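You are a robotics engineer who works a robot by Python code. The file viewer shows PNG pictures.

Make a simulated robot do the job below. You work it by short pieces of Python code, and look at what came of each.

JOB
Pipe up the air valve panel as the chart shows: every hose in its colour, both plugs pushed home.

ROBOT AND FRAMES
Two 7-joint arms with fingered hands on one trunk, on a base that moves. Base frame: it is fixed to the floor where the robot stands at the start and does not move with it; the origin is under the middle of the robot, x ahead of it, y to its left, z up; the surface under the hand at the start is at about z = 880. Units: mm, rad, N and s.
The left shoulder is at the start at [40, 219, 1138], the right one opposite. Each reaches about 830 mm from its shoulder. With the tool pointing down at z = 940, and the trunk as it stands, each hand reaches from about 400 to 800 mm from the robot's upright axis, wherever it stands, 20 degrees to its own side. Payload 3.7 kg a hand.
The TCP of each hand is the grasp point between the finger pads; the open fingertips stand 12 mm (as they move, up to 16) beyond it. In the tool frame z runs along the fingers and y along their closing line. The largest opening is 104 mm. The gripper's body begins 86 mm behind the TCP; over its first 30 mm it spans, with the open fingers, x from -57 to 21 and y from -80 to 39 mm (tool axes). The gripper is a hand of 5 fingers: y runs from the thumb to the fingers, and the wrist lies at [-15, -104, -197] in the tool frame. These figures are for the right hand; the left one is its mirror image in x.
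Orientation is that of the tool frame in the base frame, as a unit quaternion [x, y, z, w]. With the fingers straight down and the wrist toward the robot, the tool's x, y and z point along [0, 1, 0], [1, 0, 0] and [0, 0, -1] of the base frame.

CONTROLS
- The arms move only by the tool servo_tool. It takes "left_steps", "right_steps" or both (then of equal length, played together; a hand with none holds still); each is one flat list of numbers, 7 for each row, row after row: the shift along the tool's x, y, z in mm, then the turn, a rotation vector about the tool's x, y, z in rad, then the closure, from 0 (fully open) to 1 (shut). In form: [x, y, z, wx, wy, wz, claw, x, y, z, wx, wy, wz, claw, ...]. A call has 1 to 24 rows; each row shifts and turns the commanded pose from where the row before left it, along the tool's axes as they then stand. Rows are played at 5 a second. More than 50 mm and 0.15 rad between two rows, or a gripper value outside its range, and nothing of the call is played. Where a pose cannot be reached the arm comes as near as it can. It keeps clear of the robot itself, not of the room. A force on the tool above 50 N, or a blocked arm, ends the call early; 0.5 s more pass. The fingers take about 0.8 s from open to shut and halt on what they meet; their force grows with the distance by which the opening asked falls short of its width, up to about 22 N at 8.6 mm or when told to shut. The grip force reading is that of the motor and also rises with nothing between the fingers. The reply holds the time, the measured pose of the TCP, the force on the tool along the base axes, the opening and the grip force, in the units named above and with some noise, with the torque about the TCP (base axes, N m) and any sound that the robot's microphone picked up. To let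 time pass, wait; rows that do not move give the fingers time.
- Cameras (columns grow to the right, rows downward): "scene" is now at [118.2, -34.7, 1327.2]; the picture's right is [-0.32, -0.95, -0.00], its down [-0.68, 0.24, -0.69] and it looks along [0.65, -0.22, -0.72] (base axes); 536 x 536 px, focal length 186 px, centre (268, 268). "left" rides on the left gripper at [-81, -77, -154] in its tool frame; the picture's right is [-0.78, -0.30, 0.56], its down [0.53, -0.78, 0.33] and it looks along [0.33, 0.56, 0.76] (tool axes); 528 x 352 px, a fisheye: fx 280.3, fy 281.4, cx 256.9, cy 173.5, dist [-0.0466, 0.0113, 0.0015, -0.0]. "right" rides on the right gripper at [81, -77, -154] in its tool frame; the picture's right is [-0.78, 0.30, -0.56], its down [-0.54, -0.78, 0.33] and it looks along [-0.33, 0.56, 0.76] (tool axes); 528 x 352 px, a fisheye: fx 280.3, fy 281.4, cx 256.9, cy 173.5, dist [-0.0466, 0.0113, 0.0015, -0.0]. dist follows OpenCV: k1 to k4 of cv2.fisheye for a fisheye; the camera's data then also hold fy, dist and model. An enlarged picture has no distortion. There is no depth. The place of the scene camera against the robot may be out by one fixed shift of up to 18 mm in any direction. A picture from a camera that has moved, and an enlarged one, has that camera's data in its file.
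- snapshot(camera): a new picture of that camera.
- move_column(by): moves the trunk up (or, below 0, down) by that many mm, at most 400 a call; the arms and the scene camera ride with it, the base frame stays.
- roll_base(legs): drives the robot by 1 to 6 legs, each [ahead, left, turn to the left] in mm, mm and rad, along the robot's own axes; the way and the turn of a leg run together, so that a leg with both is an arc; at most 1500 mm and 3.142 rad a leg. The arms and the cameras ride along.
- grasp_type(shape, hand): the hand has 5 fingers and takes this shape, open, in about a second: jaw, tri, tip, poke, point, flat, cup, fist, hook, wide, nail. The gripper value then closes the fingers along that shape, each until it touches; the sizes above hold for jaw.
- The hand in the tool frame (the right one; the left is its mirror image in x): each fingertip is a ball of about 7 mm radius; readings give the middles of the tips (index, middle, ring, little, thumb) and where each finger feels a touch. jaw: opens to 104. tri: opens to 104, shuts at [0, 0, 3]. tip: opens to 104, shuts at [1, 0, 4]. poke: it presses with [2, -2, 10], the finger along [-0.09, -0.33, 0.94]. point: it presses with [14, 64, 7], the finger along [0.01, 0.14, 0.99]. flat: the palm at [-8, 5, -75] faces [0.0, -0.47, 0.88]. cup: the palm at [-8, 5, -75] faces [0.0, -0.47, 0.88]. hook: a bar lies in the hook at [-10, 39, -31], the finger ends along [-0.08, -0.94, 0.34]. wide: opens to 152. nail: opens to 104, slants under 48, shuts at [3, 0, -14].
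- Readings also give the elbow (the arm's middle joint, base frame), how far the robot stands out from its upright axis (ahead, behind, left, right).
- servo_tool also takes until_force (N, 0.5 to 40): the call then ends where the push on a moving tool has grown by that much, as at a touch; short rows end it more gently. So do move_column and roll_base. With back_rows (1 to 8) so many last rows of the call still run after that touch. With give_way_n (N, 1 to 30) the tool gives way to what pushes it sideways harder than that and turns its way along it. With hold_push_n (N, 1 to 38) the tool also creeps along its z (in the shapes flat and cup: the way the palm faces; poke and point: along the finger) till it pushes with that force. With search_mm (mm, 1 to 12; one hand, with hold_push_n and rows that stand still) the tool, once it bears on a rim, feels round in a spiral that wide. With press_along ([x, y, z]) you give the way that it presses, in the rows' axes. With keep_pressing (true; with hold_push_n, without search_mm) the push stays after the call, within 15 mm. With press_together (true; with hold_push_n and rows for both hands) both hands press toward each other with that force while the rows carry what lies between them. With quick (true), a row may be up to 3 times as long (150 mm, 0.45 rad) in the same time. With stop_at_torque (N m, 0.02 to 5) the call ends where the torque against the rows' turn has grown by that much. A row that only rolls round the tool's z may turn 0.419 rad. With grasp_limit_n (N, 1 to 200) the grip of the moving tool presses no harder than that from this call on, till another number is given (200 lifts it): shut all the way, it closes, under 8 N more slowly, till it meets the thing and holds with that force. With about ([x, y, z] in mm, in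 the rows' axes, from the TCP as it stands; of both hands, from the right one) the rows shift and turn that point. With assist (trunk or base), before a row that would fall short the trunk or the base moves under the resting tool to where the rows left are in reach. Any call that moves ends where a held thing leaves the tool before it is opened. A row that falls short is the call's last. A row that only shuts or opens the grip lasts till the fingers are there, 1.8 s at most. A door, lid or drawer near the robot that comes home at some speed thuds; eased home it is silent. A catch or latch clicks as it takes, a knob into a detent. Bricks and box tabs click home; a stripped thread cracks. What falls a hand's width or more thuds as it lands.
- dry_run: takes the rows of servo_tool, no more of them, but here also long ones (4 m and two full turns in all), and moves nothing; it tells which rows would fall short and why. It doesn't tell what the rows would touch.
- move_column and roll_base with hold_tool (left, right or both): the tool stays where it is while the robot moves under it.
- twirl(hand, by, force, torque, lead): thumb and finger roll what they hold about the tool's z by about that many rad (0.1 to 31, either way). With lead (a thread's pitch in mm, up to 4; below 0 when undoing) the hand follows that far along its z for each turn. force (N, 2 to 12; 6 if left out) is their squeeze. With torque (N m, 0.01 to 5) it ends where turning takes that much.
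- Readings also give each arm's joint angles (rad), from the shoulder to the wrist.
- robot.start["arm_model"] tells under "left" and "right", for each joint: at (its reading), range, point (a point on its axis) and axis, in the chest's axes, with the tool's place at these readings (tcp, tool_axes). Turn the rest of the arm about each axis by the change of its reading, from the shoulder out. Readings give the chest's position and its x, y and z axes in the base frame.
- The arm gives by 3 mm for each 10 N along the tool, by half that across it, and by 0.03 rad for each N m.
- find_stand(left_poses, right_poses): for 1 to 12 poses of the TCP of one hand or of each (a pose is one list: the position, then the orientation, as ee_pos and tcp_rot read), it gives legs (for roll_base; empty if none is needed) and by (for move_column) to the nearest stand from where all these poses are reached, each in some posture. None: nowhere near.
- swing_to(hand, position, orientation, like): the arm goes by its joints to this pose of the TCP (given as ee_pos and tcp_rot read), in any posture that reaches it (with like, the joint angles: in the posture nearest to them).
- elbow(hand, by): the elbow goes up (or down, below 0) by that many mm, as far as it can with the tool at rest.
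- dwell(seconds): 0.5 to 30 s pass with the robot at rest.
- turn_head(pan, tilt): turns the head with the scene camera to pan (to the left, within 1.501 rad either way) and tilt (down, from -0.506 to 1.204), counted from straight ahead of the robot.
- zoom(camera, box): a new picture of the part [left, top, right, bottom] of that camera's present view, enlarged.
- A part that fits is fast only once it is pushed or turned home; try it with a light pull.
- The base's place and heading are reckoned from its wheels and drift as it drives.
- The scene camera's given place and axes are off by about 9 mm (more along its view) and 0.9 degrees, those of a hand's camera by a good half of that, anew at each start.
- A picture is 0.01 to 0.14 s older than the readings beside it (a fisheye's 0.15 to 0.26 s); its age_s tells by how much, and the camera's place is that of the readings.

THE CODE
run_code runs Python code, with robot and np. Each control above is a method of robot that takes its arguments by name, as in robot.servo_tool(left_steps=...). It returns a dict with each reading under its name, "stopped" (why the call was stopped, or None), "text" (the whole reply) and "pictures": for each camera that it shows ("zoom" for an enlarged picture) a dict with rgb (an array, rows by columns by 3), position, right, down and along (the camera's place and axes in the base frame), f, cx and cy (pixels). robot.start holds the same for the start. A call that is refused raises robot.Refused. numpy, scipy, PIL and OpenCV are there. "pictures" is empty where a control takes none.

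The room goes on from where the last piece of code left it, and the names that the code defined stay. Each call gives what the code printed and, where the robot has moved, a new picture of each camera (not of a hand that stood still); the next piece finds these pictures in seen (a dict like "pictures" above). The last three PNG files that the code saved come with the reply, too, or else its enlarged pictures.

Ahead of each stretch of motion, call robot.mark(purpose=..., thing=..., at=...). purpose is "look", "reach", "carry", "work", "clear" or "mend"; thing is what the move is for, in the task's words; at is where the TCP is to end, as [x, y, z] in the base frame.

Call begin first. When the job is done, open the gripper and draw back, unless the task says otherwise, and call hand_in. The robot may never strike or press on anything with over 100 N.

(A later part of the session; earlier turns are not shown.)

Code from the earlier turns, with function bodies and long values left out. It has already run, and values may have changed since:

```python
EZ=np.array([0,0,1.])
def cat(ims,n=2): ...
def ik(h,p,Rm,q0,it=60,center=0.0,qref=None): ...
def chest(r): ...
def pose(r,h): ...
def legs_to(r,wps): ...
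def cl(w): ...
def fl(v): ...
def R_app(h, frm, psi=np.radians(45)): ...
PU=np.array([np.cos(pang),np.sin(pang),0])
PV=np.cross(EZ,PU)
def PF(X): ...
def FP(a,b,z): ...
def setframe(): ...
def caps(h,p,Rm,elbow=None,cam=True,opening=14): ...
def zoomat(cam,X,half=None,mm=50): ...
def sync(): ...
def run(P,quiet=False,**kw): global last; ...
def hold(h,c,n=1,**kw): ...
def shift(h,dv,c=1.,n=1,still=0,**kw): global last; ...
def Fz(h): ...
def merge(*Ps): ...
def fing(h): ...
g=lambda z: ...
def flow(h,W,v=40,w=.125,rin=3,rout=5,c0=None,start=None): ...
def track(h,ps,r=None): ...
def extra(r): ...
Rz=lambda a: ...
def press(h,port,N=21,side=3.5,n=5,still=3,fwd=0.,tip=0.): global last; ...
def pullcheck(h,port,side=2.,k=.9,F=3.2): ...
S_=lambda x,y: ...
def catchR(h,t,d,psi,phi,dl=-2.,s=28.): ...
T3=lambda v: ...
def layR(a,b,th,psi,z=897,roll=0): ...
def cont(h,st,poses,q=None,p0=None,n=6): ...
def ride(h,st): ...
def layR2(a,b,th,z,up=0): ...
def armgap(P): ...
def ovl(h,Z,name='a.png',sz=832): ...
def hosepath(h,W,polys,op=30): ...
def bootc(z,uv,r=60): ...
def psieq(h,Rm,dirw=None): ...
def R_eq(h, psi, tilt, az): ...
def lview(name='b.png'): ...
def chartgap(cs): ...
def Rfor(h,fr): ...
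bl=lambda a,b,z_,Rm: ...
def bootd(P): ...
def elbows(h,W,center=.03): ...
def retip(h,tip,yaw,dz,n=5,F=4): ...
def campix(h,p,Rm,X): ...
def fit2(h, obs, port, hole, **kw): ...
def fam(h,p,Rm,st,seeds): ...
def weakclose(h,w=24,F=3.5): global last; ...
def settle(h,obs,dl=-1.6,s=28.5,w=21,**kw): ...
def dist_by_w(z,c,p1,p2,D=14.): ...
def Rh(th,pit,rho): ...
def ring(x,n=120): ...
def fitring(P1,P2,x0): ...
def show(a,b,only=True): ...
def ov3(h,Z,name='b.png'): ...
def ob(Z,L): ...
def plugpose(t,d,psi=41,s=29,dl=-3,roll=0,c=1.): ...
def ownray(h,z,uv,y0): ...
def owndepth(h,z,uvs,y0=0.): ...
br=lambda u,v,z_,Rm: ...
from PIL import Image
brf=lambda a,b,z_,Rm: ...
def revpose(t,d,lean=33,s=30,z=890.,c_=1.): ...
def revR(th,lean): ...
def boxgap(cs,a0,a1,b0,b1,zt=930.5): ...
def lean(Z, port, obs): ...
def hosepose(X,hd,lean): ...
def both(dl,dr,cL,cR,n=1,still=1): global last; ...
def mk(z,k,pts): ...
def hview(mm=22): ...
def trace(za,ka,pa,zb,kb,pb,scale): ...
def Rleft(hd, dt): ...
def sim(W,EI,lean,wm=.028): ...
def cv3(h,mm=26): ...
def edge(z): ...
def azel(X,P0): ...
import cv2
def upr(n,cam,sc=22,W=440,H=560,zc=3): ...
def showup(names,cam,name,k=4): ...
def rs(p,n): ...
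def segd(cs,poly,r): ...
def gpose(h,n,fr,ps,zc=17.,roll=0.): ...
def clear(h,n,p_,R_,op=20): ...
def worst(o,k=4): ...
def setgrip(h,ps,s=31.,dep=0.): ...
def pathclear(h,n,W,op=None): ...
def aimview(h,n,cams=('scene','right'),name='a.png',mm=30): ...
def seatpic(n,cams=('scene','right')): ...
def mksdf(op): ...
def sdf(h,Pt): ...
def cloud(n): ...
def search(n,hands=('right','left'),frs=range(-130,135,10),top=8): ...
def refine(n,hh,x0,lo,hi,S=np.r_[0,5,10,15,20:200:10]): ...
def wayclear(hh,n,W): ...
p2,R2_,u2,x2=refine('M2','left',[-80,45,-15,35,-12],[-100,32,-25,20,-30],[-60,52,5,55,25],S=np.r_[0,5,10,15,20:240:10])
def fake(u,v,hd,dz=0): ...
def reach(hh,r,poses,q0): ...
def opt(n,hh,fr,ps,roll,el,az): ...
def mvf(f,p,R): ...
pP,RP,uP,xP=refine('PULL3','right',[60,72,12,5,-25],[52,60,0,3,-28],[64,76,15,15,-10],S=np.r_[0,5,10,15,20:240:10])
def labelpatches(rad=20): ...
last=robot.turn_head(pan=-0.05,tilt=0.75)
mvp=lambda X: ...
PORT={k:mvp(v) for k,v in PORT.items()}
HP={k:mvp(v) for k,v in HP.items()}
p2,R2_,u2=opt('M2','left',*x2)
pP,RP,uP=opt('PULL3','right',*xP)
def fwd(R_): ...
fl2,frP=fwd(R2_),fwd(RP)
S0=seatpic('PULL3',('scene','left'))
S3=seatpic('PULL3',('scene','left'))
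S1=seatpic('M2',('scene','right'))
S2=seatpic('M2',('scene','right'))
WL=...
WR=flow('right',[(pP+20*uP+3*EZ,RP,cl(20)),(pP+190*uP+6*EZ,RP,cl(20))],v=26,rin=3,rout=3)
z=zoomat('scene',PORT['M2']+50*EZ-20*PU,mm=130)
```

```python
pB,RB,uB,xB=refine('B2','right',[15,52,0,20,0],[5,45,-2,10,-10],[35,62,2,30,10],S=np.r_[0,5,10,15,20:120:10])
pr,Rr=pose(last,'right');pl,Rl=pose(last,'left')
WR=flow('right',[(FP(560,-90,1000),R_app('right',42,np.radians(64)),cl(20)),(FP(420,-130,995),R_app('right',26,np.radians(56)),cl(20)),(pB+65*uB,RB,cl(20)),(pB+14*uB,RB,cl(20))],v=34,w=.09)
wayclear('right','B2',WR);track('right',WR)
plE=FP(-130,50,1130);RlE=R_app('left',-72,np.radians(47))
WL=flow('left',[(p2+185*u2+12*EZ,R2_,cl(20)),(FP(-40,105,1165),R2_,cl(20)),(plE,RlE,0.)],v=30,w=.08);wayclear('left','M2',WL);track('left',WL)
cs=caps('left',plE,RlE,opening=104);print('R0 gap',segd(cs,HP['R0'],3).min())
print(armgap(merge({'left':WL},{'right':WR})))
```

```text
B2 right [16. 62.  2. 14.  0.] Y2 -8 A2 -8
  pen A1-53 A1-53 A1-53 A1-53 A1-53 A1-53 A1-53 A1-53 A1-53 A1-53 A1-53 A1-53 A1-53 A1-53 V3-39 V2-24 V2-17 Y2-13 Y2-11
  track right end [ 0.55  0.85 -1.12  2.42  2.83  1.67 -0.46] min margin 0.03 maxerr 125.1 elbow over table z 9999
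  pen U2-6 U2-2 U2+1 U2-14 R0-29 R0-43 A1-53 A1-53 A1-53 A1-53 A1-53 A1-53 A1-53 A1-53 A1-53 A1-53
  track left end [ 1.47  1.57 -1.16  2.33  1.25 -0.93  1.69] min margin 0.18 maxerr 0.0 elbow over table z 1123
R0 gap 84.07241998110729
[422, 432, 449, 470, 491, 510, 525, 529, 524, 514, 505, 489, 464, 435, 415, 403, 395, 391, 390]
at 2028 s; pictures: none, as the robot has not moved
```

```python
xB=[10,48,0,18,0];pB,RB,uB=opt('B2','right',*xB)
for v1,v2 in(((565,-50,1015,45,52),(440,-105,1010,22,44)),((570,-40,1020,42,45),(450,-100,1015,15,42)),((565,-50,1010,35,55),(440,-105,1005,10,48))):
    WR=flow('right',[(FP(*v[:3]),R_app('right',v[3],np.radians(v[4])),cl(20)) for v in(v1,v2)]+[(pB+65*uB,RB,cl(20)),(pB+14*uB,RB,cl(20))],v=34,w=.09)
    wayclear('right','B2',WR);track('right',WR)
    c,Cm=chest(last);q=np.array(last['right_joint angles']);o=[]
    for a,b,_ in WR: q,e,er=ik('right',Cm.T@(a-c),Cm.T@b,q,it=14,center=.03);o.append(q[3:6])
    print(np.array(o)[::2].T.round(2).tolist())
```

```text
pen A1-53 A1-53 A1-53 A1-53 A1-53 A1-53 A1-53 A1-53 A1-53 A1-53 A1-53 A1-53 A1-53 A1-53 A1-53 A1-53 A1-53 V2-28 V2-18 Y2-13 Y2-11
  track right end [-1.12  2.54  1.2   2.48  2.83  1.98 -0.17] min margin 0.03 maxerr 413.8 elbow over table z 1290
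[[1.07, 1.3, 1.58, 1.83, 2.11, 2.43, 2.48, 2.48, 2.48, 2.48, 2.48], [2.39, 2.43, 2.75, 2.82, 2.81, 2.83, 2.83, 2.83, 2.83, 2.83, 2.83], [-0.96, -0.77, -0.43, -0.16, 0.18, 0.64, 1.05, 1.98, 1.98, 1.98, 1.98]]
  pen A1-53 A1-53 A1-53 A1-53 A1-53 A1-53 A1-53 A1-53 A1-53 A1-53 A1-53 A1-53 A1-53 A1-53 A1-53 A1-53 A1-53 A1-53 A1-53 V2-28 V2-18 Y2-13 Y2-11
  track right end [-1.12  2.54  1.2   2.48  2.83  1.98 -0.17] min margin 0.03 maxerr 421.6 elbow over table z 1282
[[1.07, 1.26, 1.51, 1.73, 1.94, 2.22, 2.48, 2.48, 2.48, 2.48, 2.48, 2.48], [2.38, 2.36, 2.32, 2.15, 1.95, 2.51, 2.83, 2.83, 2.83, 2.83, 2.83, 2.83], [-0.96, -0.81, -0.57, -0.33, 0.17, 0.53, 0.78, 1.16, 1.98, 1.98, 1.98, 1.98]]
  pen A1-53 A1-53 A1-53 A1-53 A1-53 A1-53 A1-53 A1-53 A1-53 A1-53 A1-53 A1-53 A1-53 A1-53 A1-53 A1-53 A1-53 A1-53 V2-28 V2-18 Y2-13 Y2-11
  track right end [-1.12  2.54  1.2   2.48  2.83  1.98 -0.17] min margin 0.03 maxerr 418.6 elbow over table z 1280
[[1.07, 1.3, 1.59, 1.84, 2.08, 2.37, 2.48, 2.48, 2.48, 2.48, 2.48], [2.39, 2.44, 2.79, 2.82, 2.83, 2.83, 2.83, 2.83, 2.83, 2.83, 2.83], [-0.95, -0.74, -0.37, -0.07, 0.28, 0.76, 1.16, 1.87, 1.98, 1.98, 1.98]]
at 2028 s; pictures: none, as the robot has not moved
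```

```python
P_,r_,al,lb=cloud('B2');out=[]
for fr in(30,36,42,48,54,60):
    for ps in(35,45,55,65):
        for az in(-20,-8):
            x=[fr,ps,0,15,az];p_,R_,u_=opt('B2','right',*x)
            pn=(r_-sdf('right',((P_-p_)@R_)[None]-(np.r_[0:100:8][:,None]*(u_@R_))[:,None])).max(0)
            if pn.max()>-3: continue
            W=flow('right',[(FP(545,-70,1010),R_app('right',55,np.radians((ps+65)/2)),cl(20)),(p_+85*u_,R_,cl(20)),(p_,R_,cl(20))],v=34,w=.09)
            m=reach('right',last,[w[:2] for w in W],last['right_joint angles']);print(x,lb[pn.argmax()],round(pn.max()),'m %.2f e %.0f'%m[:2],m[3].round(2).tolist())
```

```text
[30, 35, 0, 15, -20] Y2 -7 m 0.03 e 513 [-1.12, 2.19, 1.15, 2.48, 2.83, 1.98, -0.33]
[30, 35, 0, 15, -8] Y2 -7 m 0.03 e 488 [-1.12, 2.19, 1.15, 2.48, 2.83, 1.98, -0.33]
[30, 45, 0, 15, -20] Y2 -8 m 0.03 e 297 [-1.12, 2.33, 0.72, 2.48, 2.83, 1.51, 0.01]
[30, 45, 0, 15, -8] Y2 -8 m 0.03 e 264 [-1.12, 2.33, 0.72, 2.48, 2.83, 1.51, 0.01]
[30, 55, 0, 15, -20] Y2 -8 m 0.03 e 108 [0.06, 0.49, -0.34, 2.39, -0.1, -1.31, 1.81]
[30, 55, 0, 15, -8] Y2 -8 m 0.03 e 93 [0.07, 0.52, -0.37, 2.39, -0.1, -1.31, 1.84]
[30, 65, 0, 15, -20] Y2 -8 m 0.03 e 87 [-0.13, 0.3, -0.18, 2.37, -0.13, -1.0, 1.69]
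[30, 65, 0, 15, -8] Y2 -8 m 0.03 e 69 [-0.14, 0.28, -0.17, 2.37, -0.12, -1.0, 1.67]
[36, 35, 0, 15, -20] Y2 -7 m 0.03 e 229 [-0.84, 2.54, 0.36, 2.48, 2.83, 1.17, 0.2]
[36, 35, 0, 15, -8] Y2 -7 m 0.03 e 190 [-0.84, 2.54, 0.36, 2.48, 2.83, 1.17, 0.21]
[36, 45, 0, 15, -20] Y2 -8 m 0.03 e 126 [-0.95, 2.54, 0.33, 2.44, 2.83, 1.19, 0.36]
[36, 45, 0, 15, -8] Y2 -8 m 0.03 e 126 [-0.95, 2.54, 0.33, 2.44, 2.83, 1.19, 0.36]
[36, 55, 0, 15, -20] Y2 -8 m 0.03 e 88 [0.06, 0.6, -0.32, 2.38, 0.05, -1.21, 1.79]
[36, 55, 0, 15, -8] Y2 -8 m 0.03 e 64 [0.07, 0.62, -0.33, 2.38, 0.05, -1.21, 1.82]
[36, 65, 0, 15, -20] V3 -6 m 0.03 e 60 [-0.13, 0.38, -0.13, 2.35, 0.06, -0.94, 1.62]
[36, 65, 0, 15, -8] V3 -6 m 0.03 e 37 [-0.13, 0.38, -0.13, 2.35, 0.06, -0.94, 1.63]
[42, 35, 0, 15, -20] Y2 -7 m 0.03 e 125 [-0.79, 2.54, 0.23, 2.42, 2.83, 0.99, 0.3]
[42, 35, 0, 15, -8] Y2 -7 m 0.03 e 125 [-0.79, 2.54, 0.23, 2.42, 2.83, 0.99, 0.3]
[42, 45, 0, 15, -20] R3 -7 m 0.03 e 74 [-0.89, 2.54, 0.23, 2.39, 2.83, 1.04, 0.41]
[42, 45, 0, 15, -8] R3 -7 m 0.03 e 74 [-0.89, 2.54, 0.23, 2.39, 2.83, 1.04, 0.41]
[42, 55, 0, 15, -20] P3 -5 m 0.03 e 53 [0.05, 0.69, -0.29, 2.35, 0.2, -1.1, 1.75]
[42, 55, 0, 15, -8] P3 -5 m 0.03 e 26 [0.06, 0.71, -0.31, 2.35, 0.19, -1.09, 1.78]
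[48, 35, 0, 15, -20] R3 -4 m 0.03 e 75 [-0.77, 2.54, 0.17, 2.36, 2.83, 0.86, 0.34]
[48, 35, 0, 15, -8] R3 -4 m 0.03 e 75 [-0.77, 2.54, 0.17, 2.36, 2.83, 0.86, 0.34]
at 2028 s; pictures: none, as the robot has not moved
```

```python
ST=(610,-480,88);r,mv=fake(*ST);pr,Rr=pose(last,'right');st=mv(pr,Rr)
xB=[14,50,0,16,0];pB,RB,uB=opt('B2','right',*xB)
W=flow('right',[(FP(430,-135,995),R_app('right',34,np.radians(56)),cl(20)),(pB+65*uB,RB,cl(20)),(pB+14*uB,RB,cl(20))],v=34,w=.09,start=st)
m=reach('right',r,[w[:2] for w in W],last['right_joint angles']);print(PF(st[0]),m);wayclear('right','B2',W)
wayclear('right','B2',[(pr+f*(st[0]-pr),Rr,0) for f in np.linspace(0,1,6)])
if m[1]<3:
    robot.mark(purpose='clear',thing='left hand away from the hoses',at=fl(plE))
    WL=flow('left',[(p2+130*u2+2*EZ-4*PU,R2_,cl(20)),(p2+190*u2+10*EZ,R2_,cl(20)),(FP(-40,105,1165),R2_,cl(20)),(plE,RlE,0.)],v=30,w=.08);wayclear('left','M2',WL)
    run({'left':WL});fing('left')
    LP0=labelpatches(28)
    robot.mark(purpose='mend',thing='yellow plug in CLAMP VALVE B, bent over earlier: room to reach it',at=fl(st[0]))
    last=robot.roll_base(legs=legs_to(last,[ST]));print(extra(last),last['stopped']);sync()
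    LP1=labelpatches(28);D=[]
    for n in LP0:
        a=LP0[n].min(-1).astype(np.float32);b=LP1[n].min(-1).astype(np.float32);t_=a[98:175,55:225];mm_=cv2.matchTemplate(b,t_,cv2.TM_CCOEFF_NORMED);y,x=np.unravel_index(mm_.argmax(),mm_.shape);D.append((PF(PORT[n])[0],(x-55)/5,-(y-98)/5))
    D=np.array(D);print(D.T)
```

```text
[ 555.2 -128.8  993.3] (np.float64(0.3205693254248154), np.float64(0.0002658251222609443), 9999, array([ 0.7,  0.4, -0.7,  1.8, -0.1, -1.5,  2.1]))
  pen A1-53 A1-53 A1-53 A1-53 A1-53 A1-53 A1-53 A1-53 A1-53 A1-53 A1-53 A1-53 V3-43 V2-26 V2-18 Y2-13 Y2-11
  pen A1-53 A1-53 A1-53 A1-53 A1-53 A1-53
  pen U2-7 R0-6 R0+0 R0-10 R0-28 R0-43 A1-53 A1-53 A1-53 A1-53 A1-53 A1-53 A1-53 A1-53 A1-53 A1-53
   left err [ 0.6 -0.2 -1. ] rot 0.001
  left tips [0.2, 59.2, 1.9]  [-0.3, -59.3, 0.7] touch None w 97.1 ff 0.0 F [-0.2, -0.1, 0.4]
[] None
[[  0.   93.2 129.  165.9 226.8 263.7 300.5 361.4 398.3 435.1]
 [  0.2   0.4   0.4   0.4   0.4   0.4   0.4   0.4   0.4   0.4]
 [  2.    1.8   1.8   1.8   1.8   1.8   1.8   1.6   1.6   1.6]]
at 2052 s; pictures: scene, right, left, 7174_zoom.png, 7175_zoom.png, 7176_zoom.png
```

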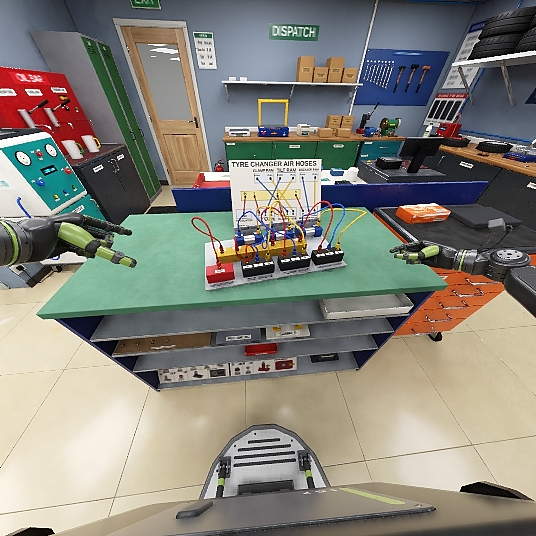

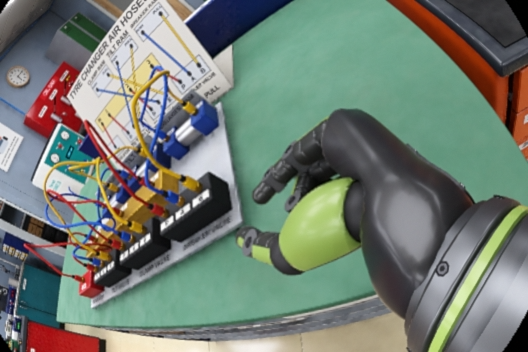

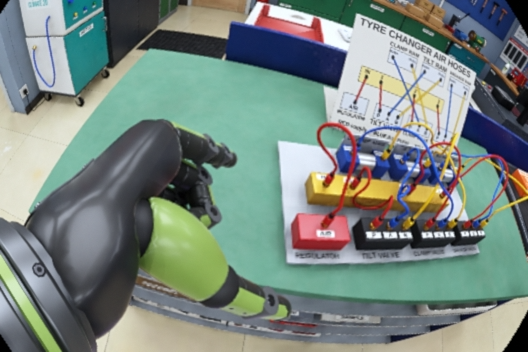

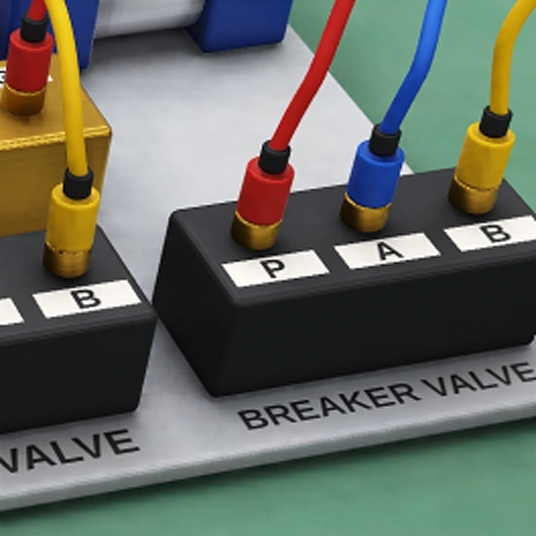

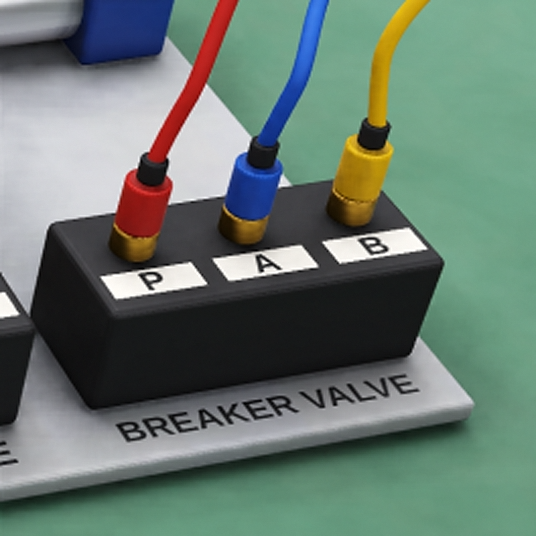

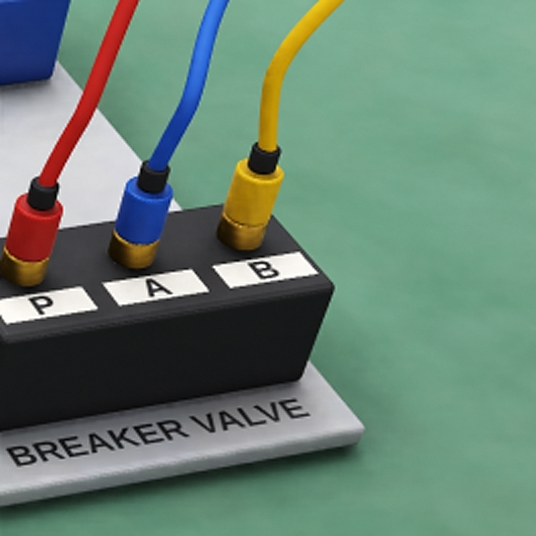

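```python
th,db=np.polyfit(D[:,0],D[:,2],1);da=D[:,1].mean();A0=PORT['AIR'].copy();PU0,PV0=PU.copy(),PV.copy();Rt=Rz(th)
PORT={k:mvp(v) for k,v in PORT.items()};HP={k:mvp(v) for k,v in HP.items()};setframe()
pB,RB,uB=opt('B2','right',*xB);h='right';setgrip(h,xB[1]);fB=fwd(RB)
W=flow('right',[(FP(430,-135,995),R_app('right',34,np.radians(56)),cl(20)),(pB+65*uB,RB,cl(20)),(pB+18*uB,RB,cl(20)),(pB+.5*fB,RB,cl(20))],v=34,w=.09,rout=8)
wayclear('right','B2',W);track('right',W)
robot.mark(purpose='reach',thing='yellow plug in CLAMP VALVE B',at=fl(pB))
run({'right':W});fing(h)
Z=aimview(h,'B2')
```

```text
pen A1-53 A1-53 A1-53 A1-53 A1-53 A1-53 A1-53 A1-53 A1-53 A1-53 A1-53 A1-53 A1-53 V2-31 V2-19 Y2-13 Y2-9 Y2-8 Y2-8
  track right end [ 0.84  0.49 -0.91  1.72 -0.01 -1.47  2.26] min margin 0.32 maxerr 0.0 elbow over table z 9999
   right err [-1.2  0.1 -2.5] rot 0.008
  right tips [0.9, 17.2, 3.2]  [0.0, -16.5, 3.7] touch None w 19.9 ff 0.1 F [0.7, -0.4, 0.7]
scene boot [283.  227.2] base [266.4 316. ]
right boot [235.1 186.2] base [302.4 334.2]
at 2063 s; pictures: scene, right, a.png
```

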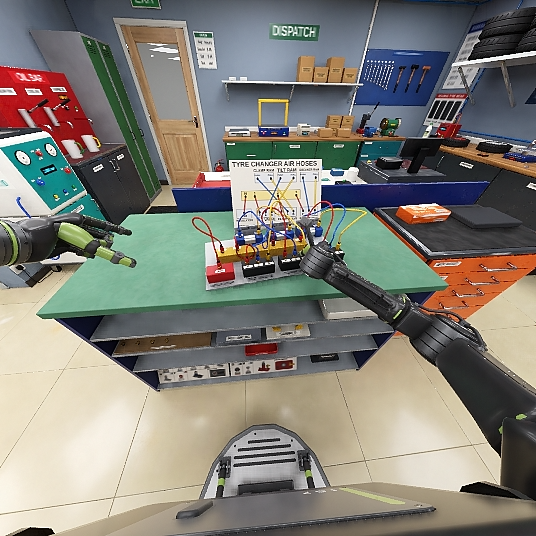

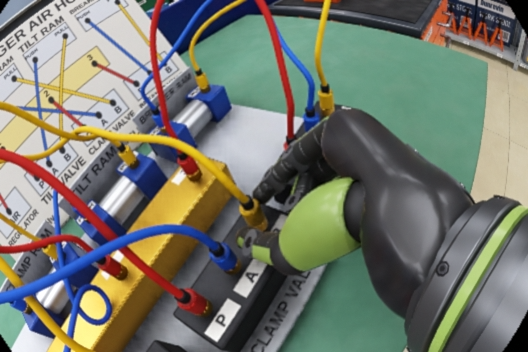

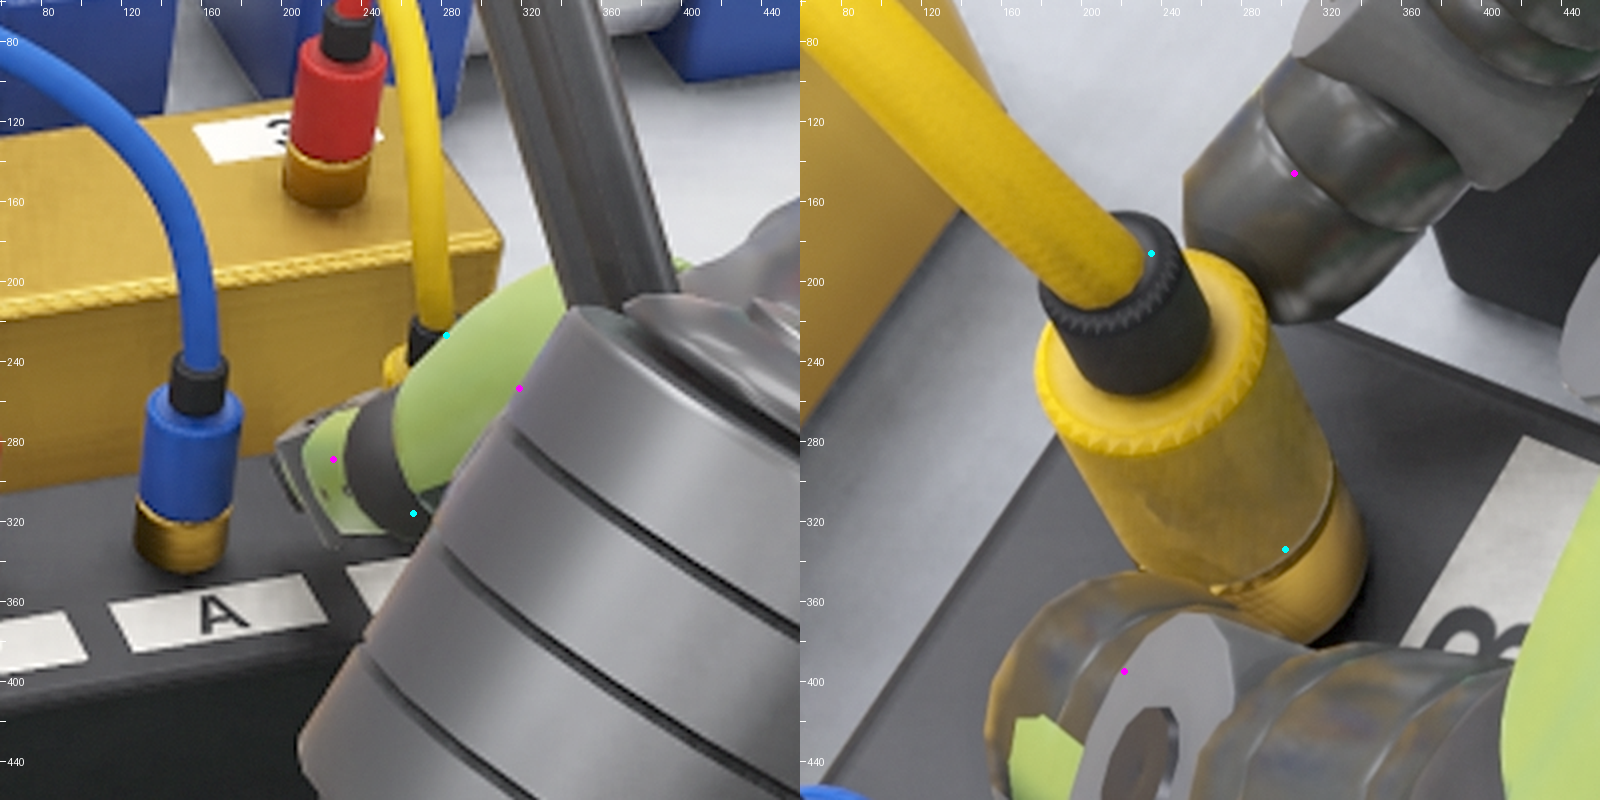

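```python
robot.mark(purpose='work',thing='press the yellow plug in CLAMP VALVE B home',at=fl(pB))
shift(h,1.2*fB+1.5*EZ,c=cl(20),n=1)
hold(h,1.,2);fing(h)
if last[h+'_finger_force']>18 and last[h+'_grip_width']>6:
    print(press(h,'B2',N=20,side=0.,n=3,still=3))
    pullcheck(h,'B2',side=0.,k=.68)
```

```text
right tips [0.7, 10.4, 4.4]  [-0.9, -11.3, 2.0] touch [[1.2, 5.4, 4.4], None, None, None, [-0.2, -7.0, 2.1]] w 7.3 ff 22.6 F [2.0, 0.9, 0.3]
  >> []
   right B2 pin [ -0.4   1.7 -15.1] tilt 0.3 1.6 F [ 3.6 -0.7 19.6]
  right tips [0.7, 10.4, 4.4]  [1.8, -10.6, 1.6] touch [[0.5, 7.4, 4.0], None, None, None, [1.7, -7.2, 1.4]] w 7.7 ff 21.9 F [3.6, -0.9, 19.6]
False
  pull F 6.9 rise 0.8
  pull F 0.4 rise 2.7
   right B2 pin [ -0.1   1.7 -12.4] tilt 0.0 0.2 F [2.7 0.4 0.4]
  right tips [1.0, 11.3, 3.6]  [0.8, -11.1, 2.6] touch [[0.1, 6.6, 4.3], None, None, None, [1.5, -7.8, 1.9]] w 7.4 ff 21.3 F [2.7, 0.2, 0.4]
at 2079 s; pictures: scene, right
```

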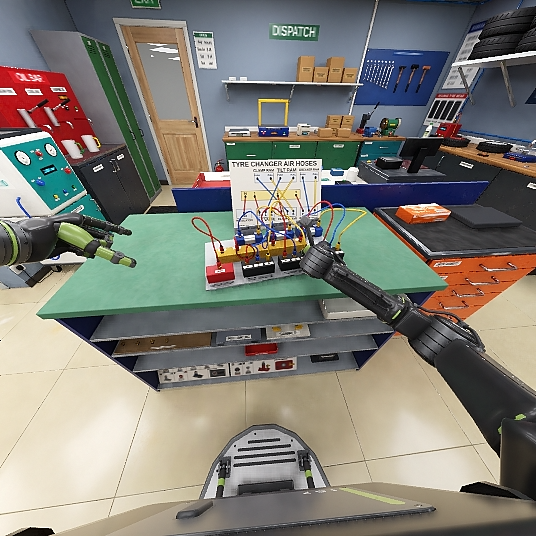

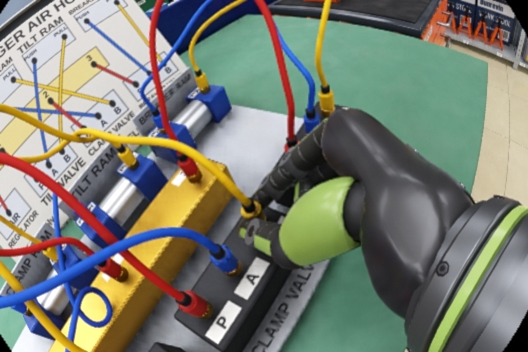

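```python
z0=pose(last,h)[0][2]
shift(h,2.2*EZ,n=2,still=2);print('pull F %.1f rise %.1f'%(Fz(h),pose(last,h)[0][2]-z0));fing(h)
showup(['P2','A2','B2','P3'],'left','a.png')
```

```text
pull F -2.8 rise 0.4
  right tips [1.0, 11.3, 3.6]  [0.8, -11.1, 2.6] touch [[1.4, 7.1, 4.1], None, None, None, [2.2, -6.0, 1.7]] w 6.7 ff 22.2 F [1.8, -0.7, -2.8]
at 2086 s; pictures: scene, a.png
```

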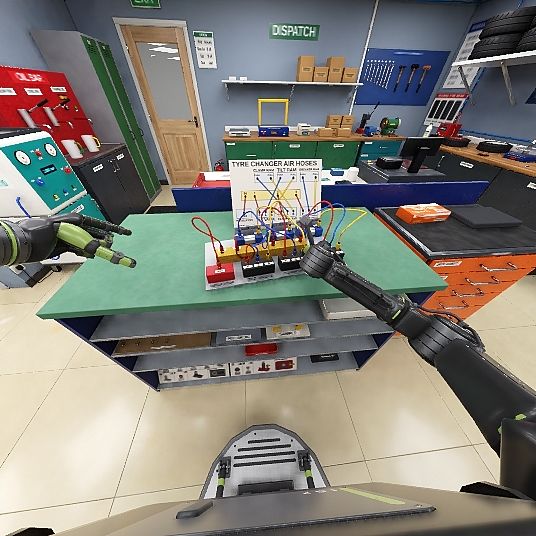

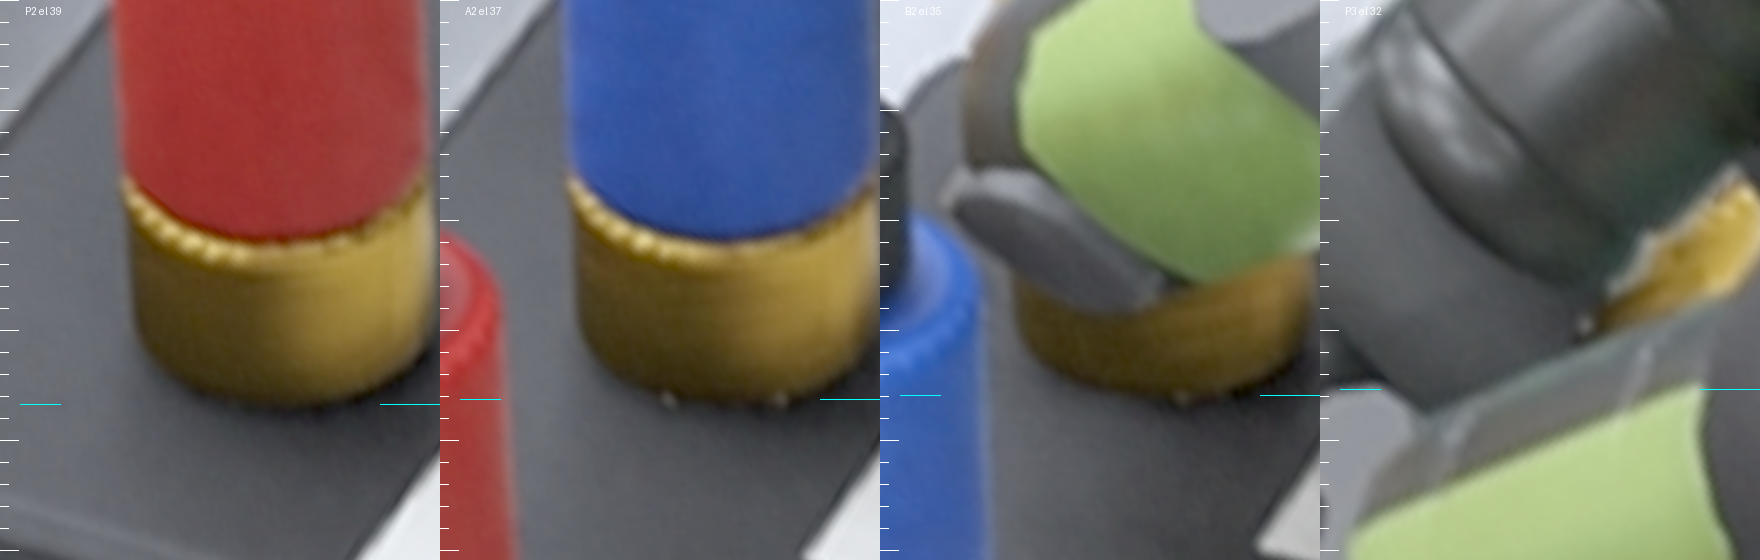

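```python
Rend=R_app('right',22,np.radians(54));pend=FP(350,-190,985)
robot.mark(purpose='clear',thing='yellow plug in CLAMP VALVE B',at=fl(pend))
shift(h,-3.2*EZ,n=1,still=0);hold(h,cl(20),2)
W=flow('right',[(pB+18*uB+2*EZ,RB,cl(20)),(pB+70*uB+3*EZ,RB,cl(24)),(pend,Rend,0.)],v=32,w=.08);wayclear('right','B2',W);track('right',W)
run({'right':W});fing('right');fing('left')
showup(['AIR','P1','A1','B1','P2','A2','B2','P3','A3','B3'],'right','a.png')
showup(['IN','M1','M2','M3','PUSH1','PULL1','PUSH2','PULL2','PUSH3','PULL3'],'right','b.png')
z=robot.zoom(camera='scene',box=[185,135,375,325])['pictures']['zoom'];Image.fromarray(z['rgb']).resize((1072,1072),Image.LANCZOS).save('c.png')
```

```text
pen Y2-8 Y2-11 V2-26 A1-53 A1-53 A1-53 A1-53 A1-53 A1-53 A1-53 A1-53
  track right end [ 0.39  1.13 -0.66  2.46  0.12 -1.39  2.42] min margin 0.05 maxerr 0.0 elbow over table z 9999
   right err [-0.1  1.3  0.2] rot 0.004
  right tips [0.1, 55.3, 2.9]  [0.2, -59.7, 1.3] touch None w 95.0 ff 0.0 F [0.2, 0.3, 0.5]
  left tips [0.2, 59.2, 1.9]  [-0.3, -59.3, 0.7] touch None w 97.1 ff 0.1 F [0.3, 0.5, 0.1]
at 2113 s; pictures: scene, right, a.png, b.png, c.png
```

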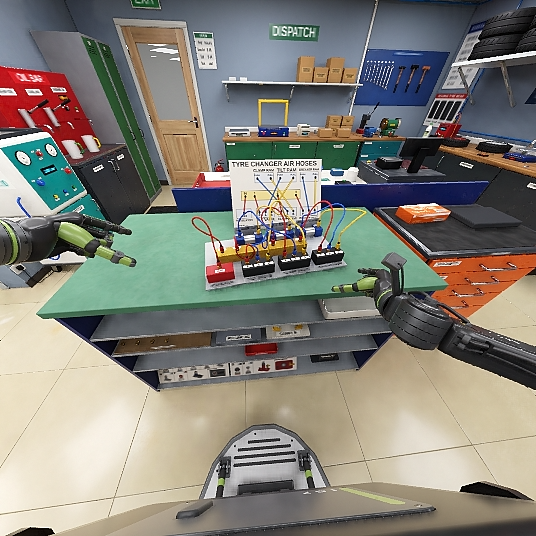

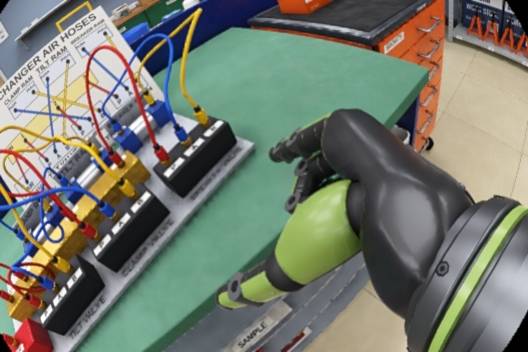

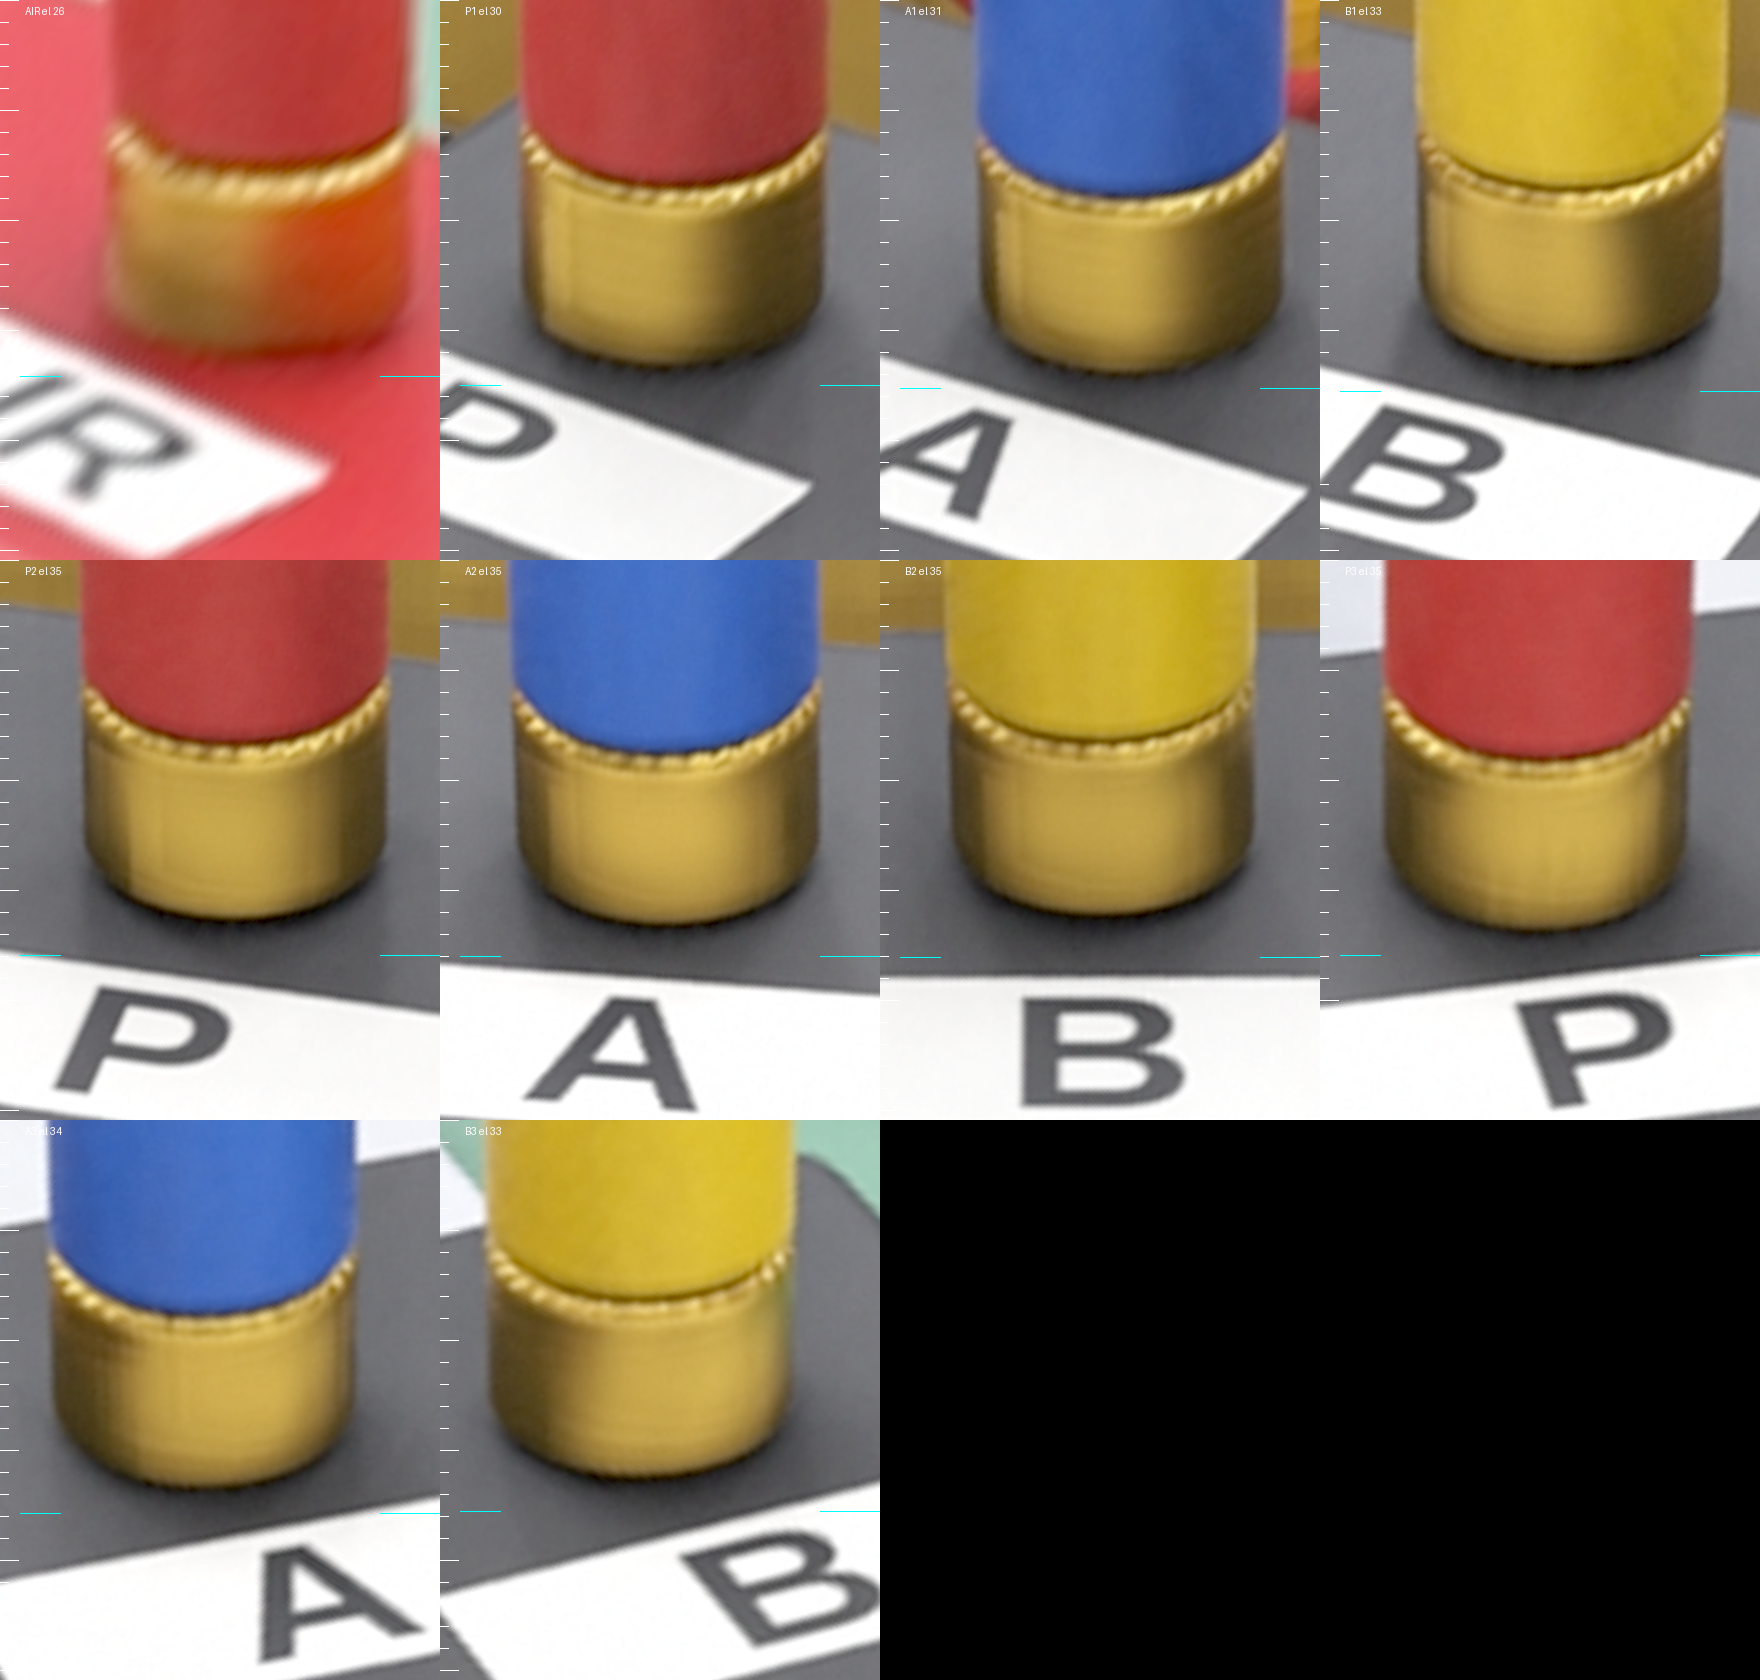

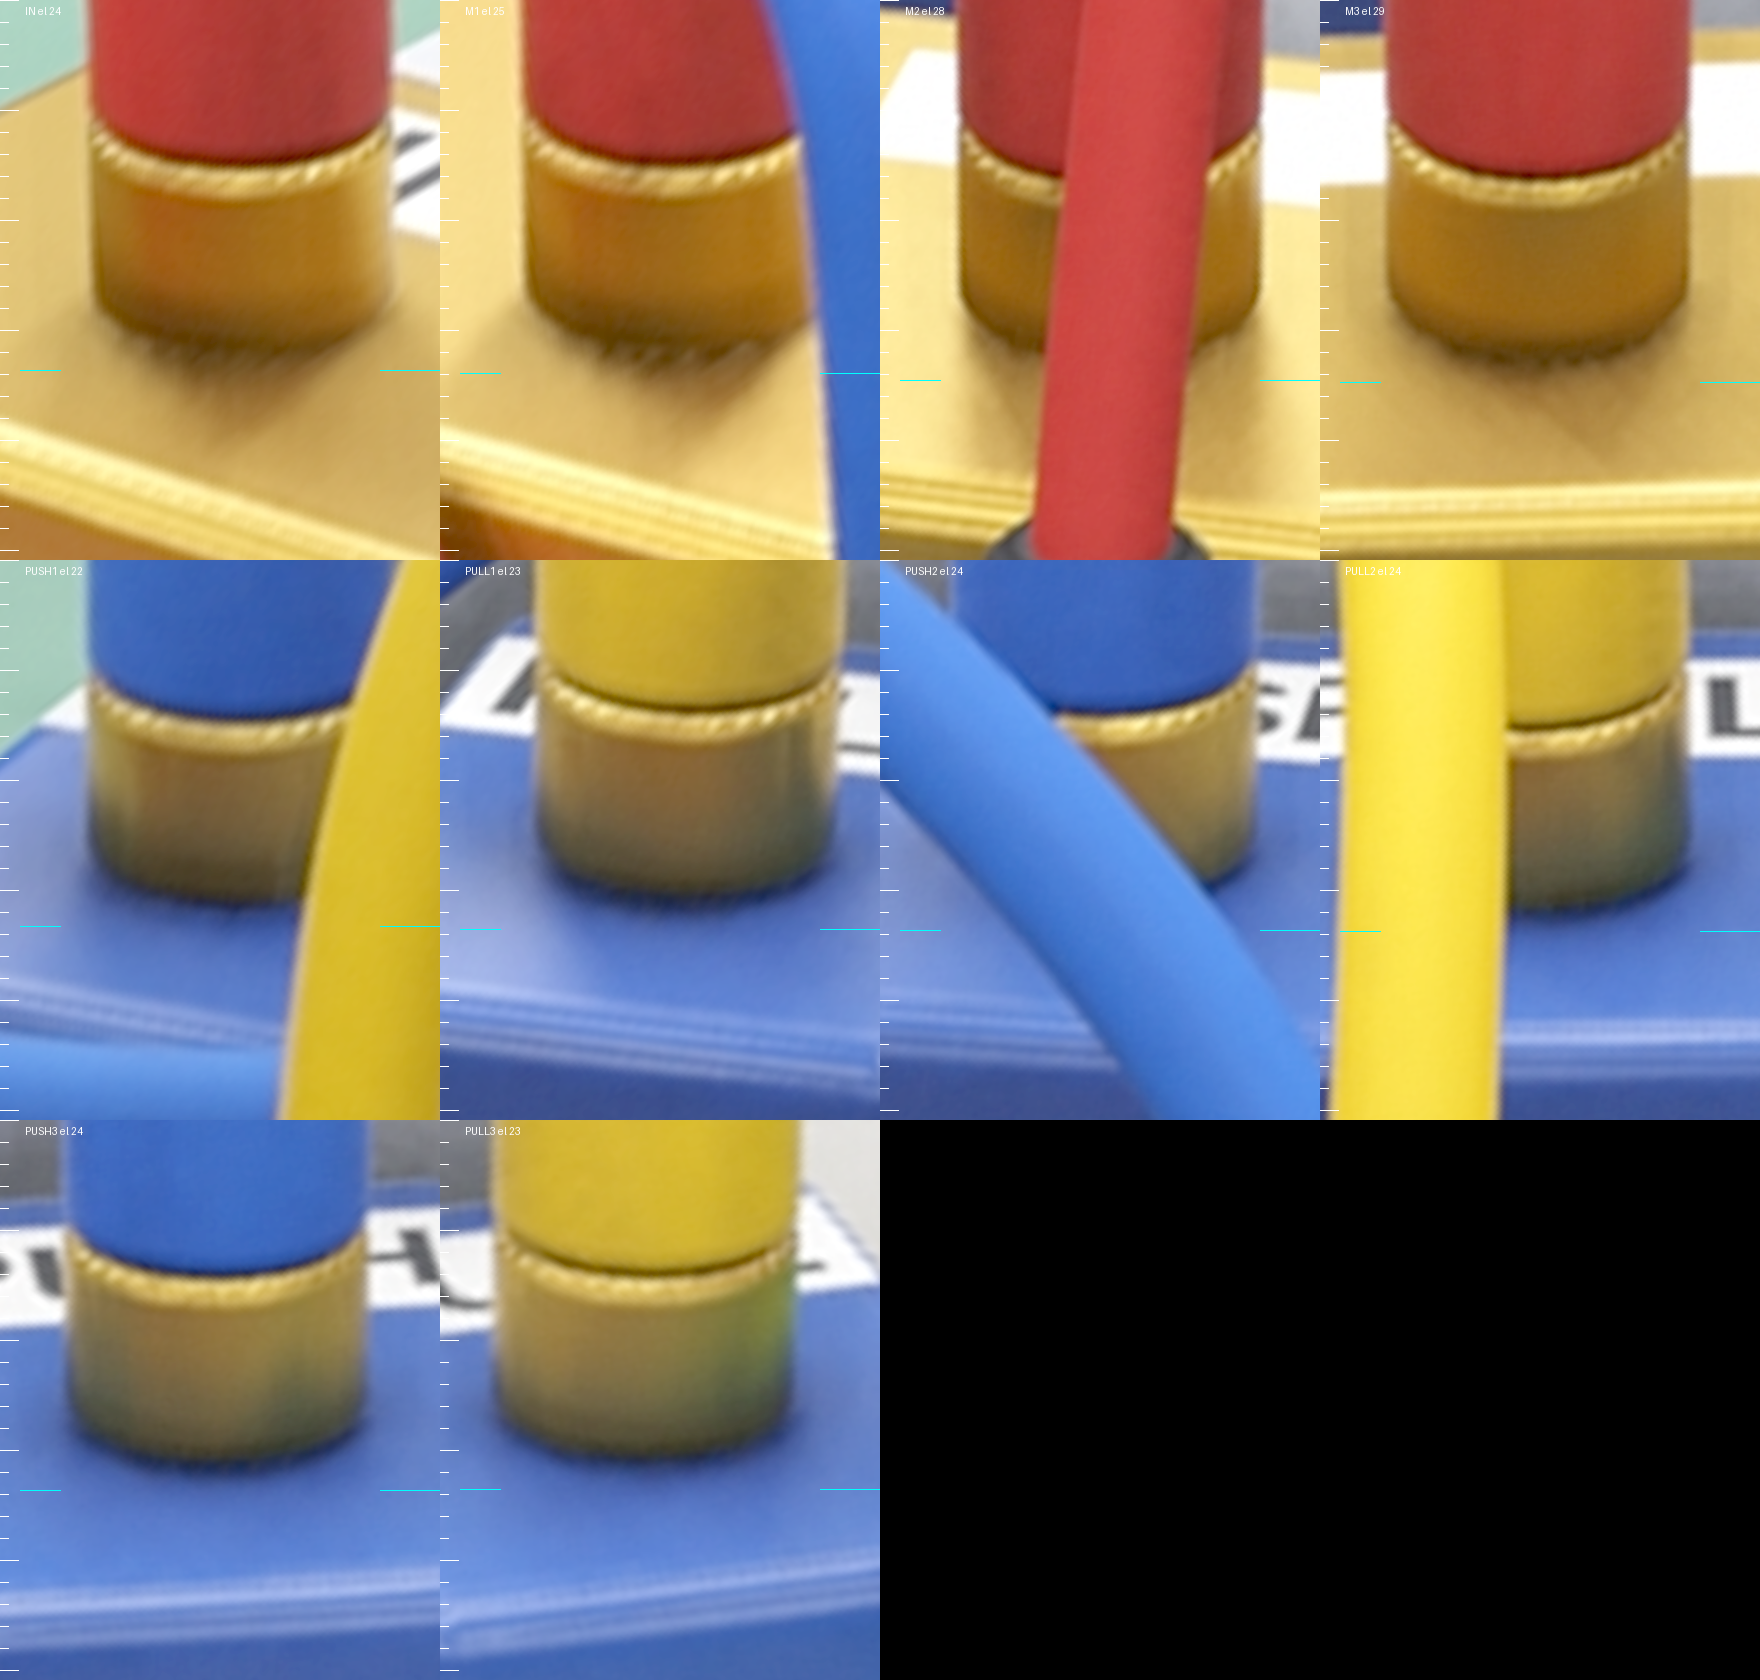

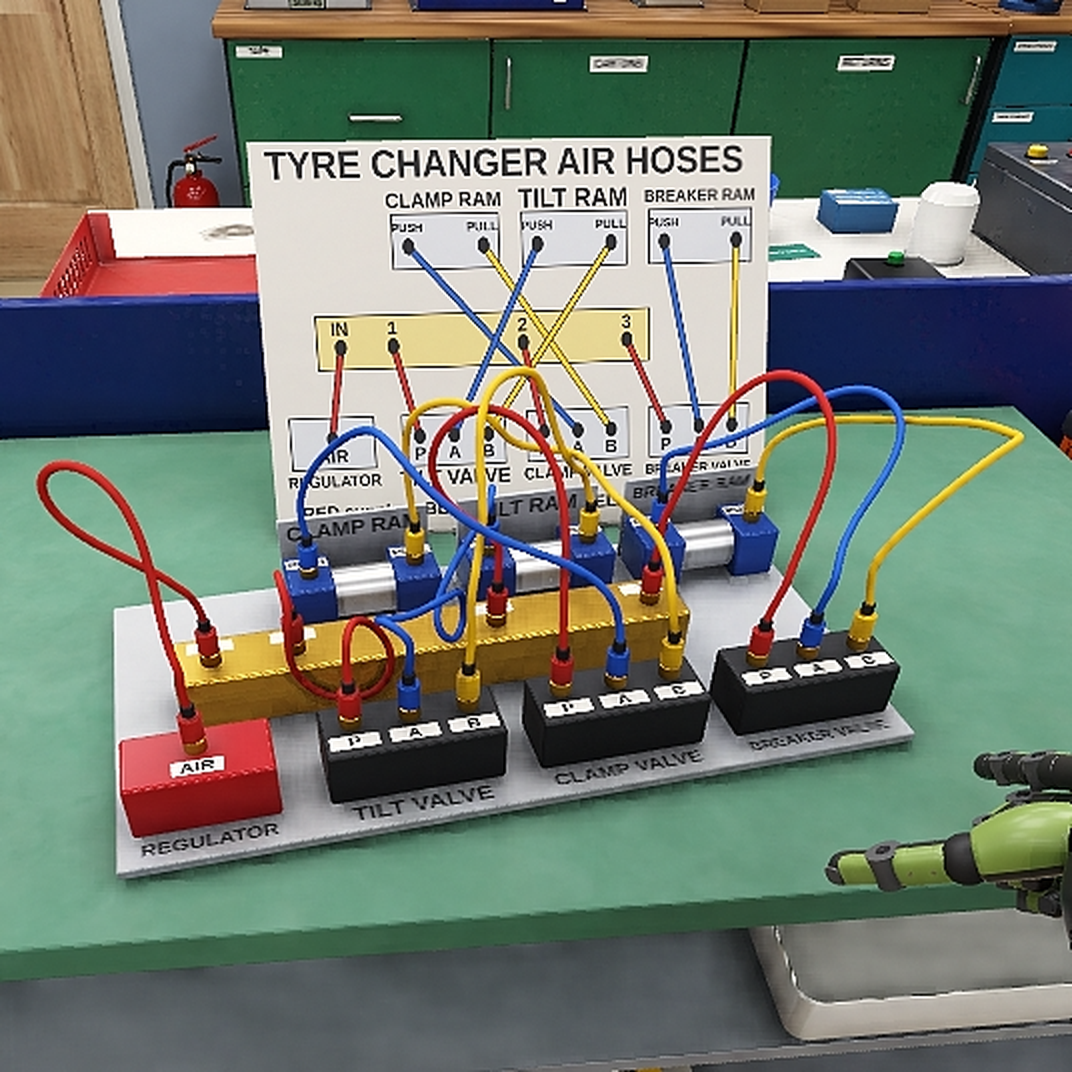

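Request:
hand_in()

```text
Handed in.
```

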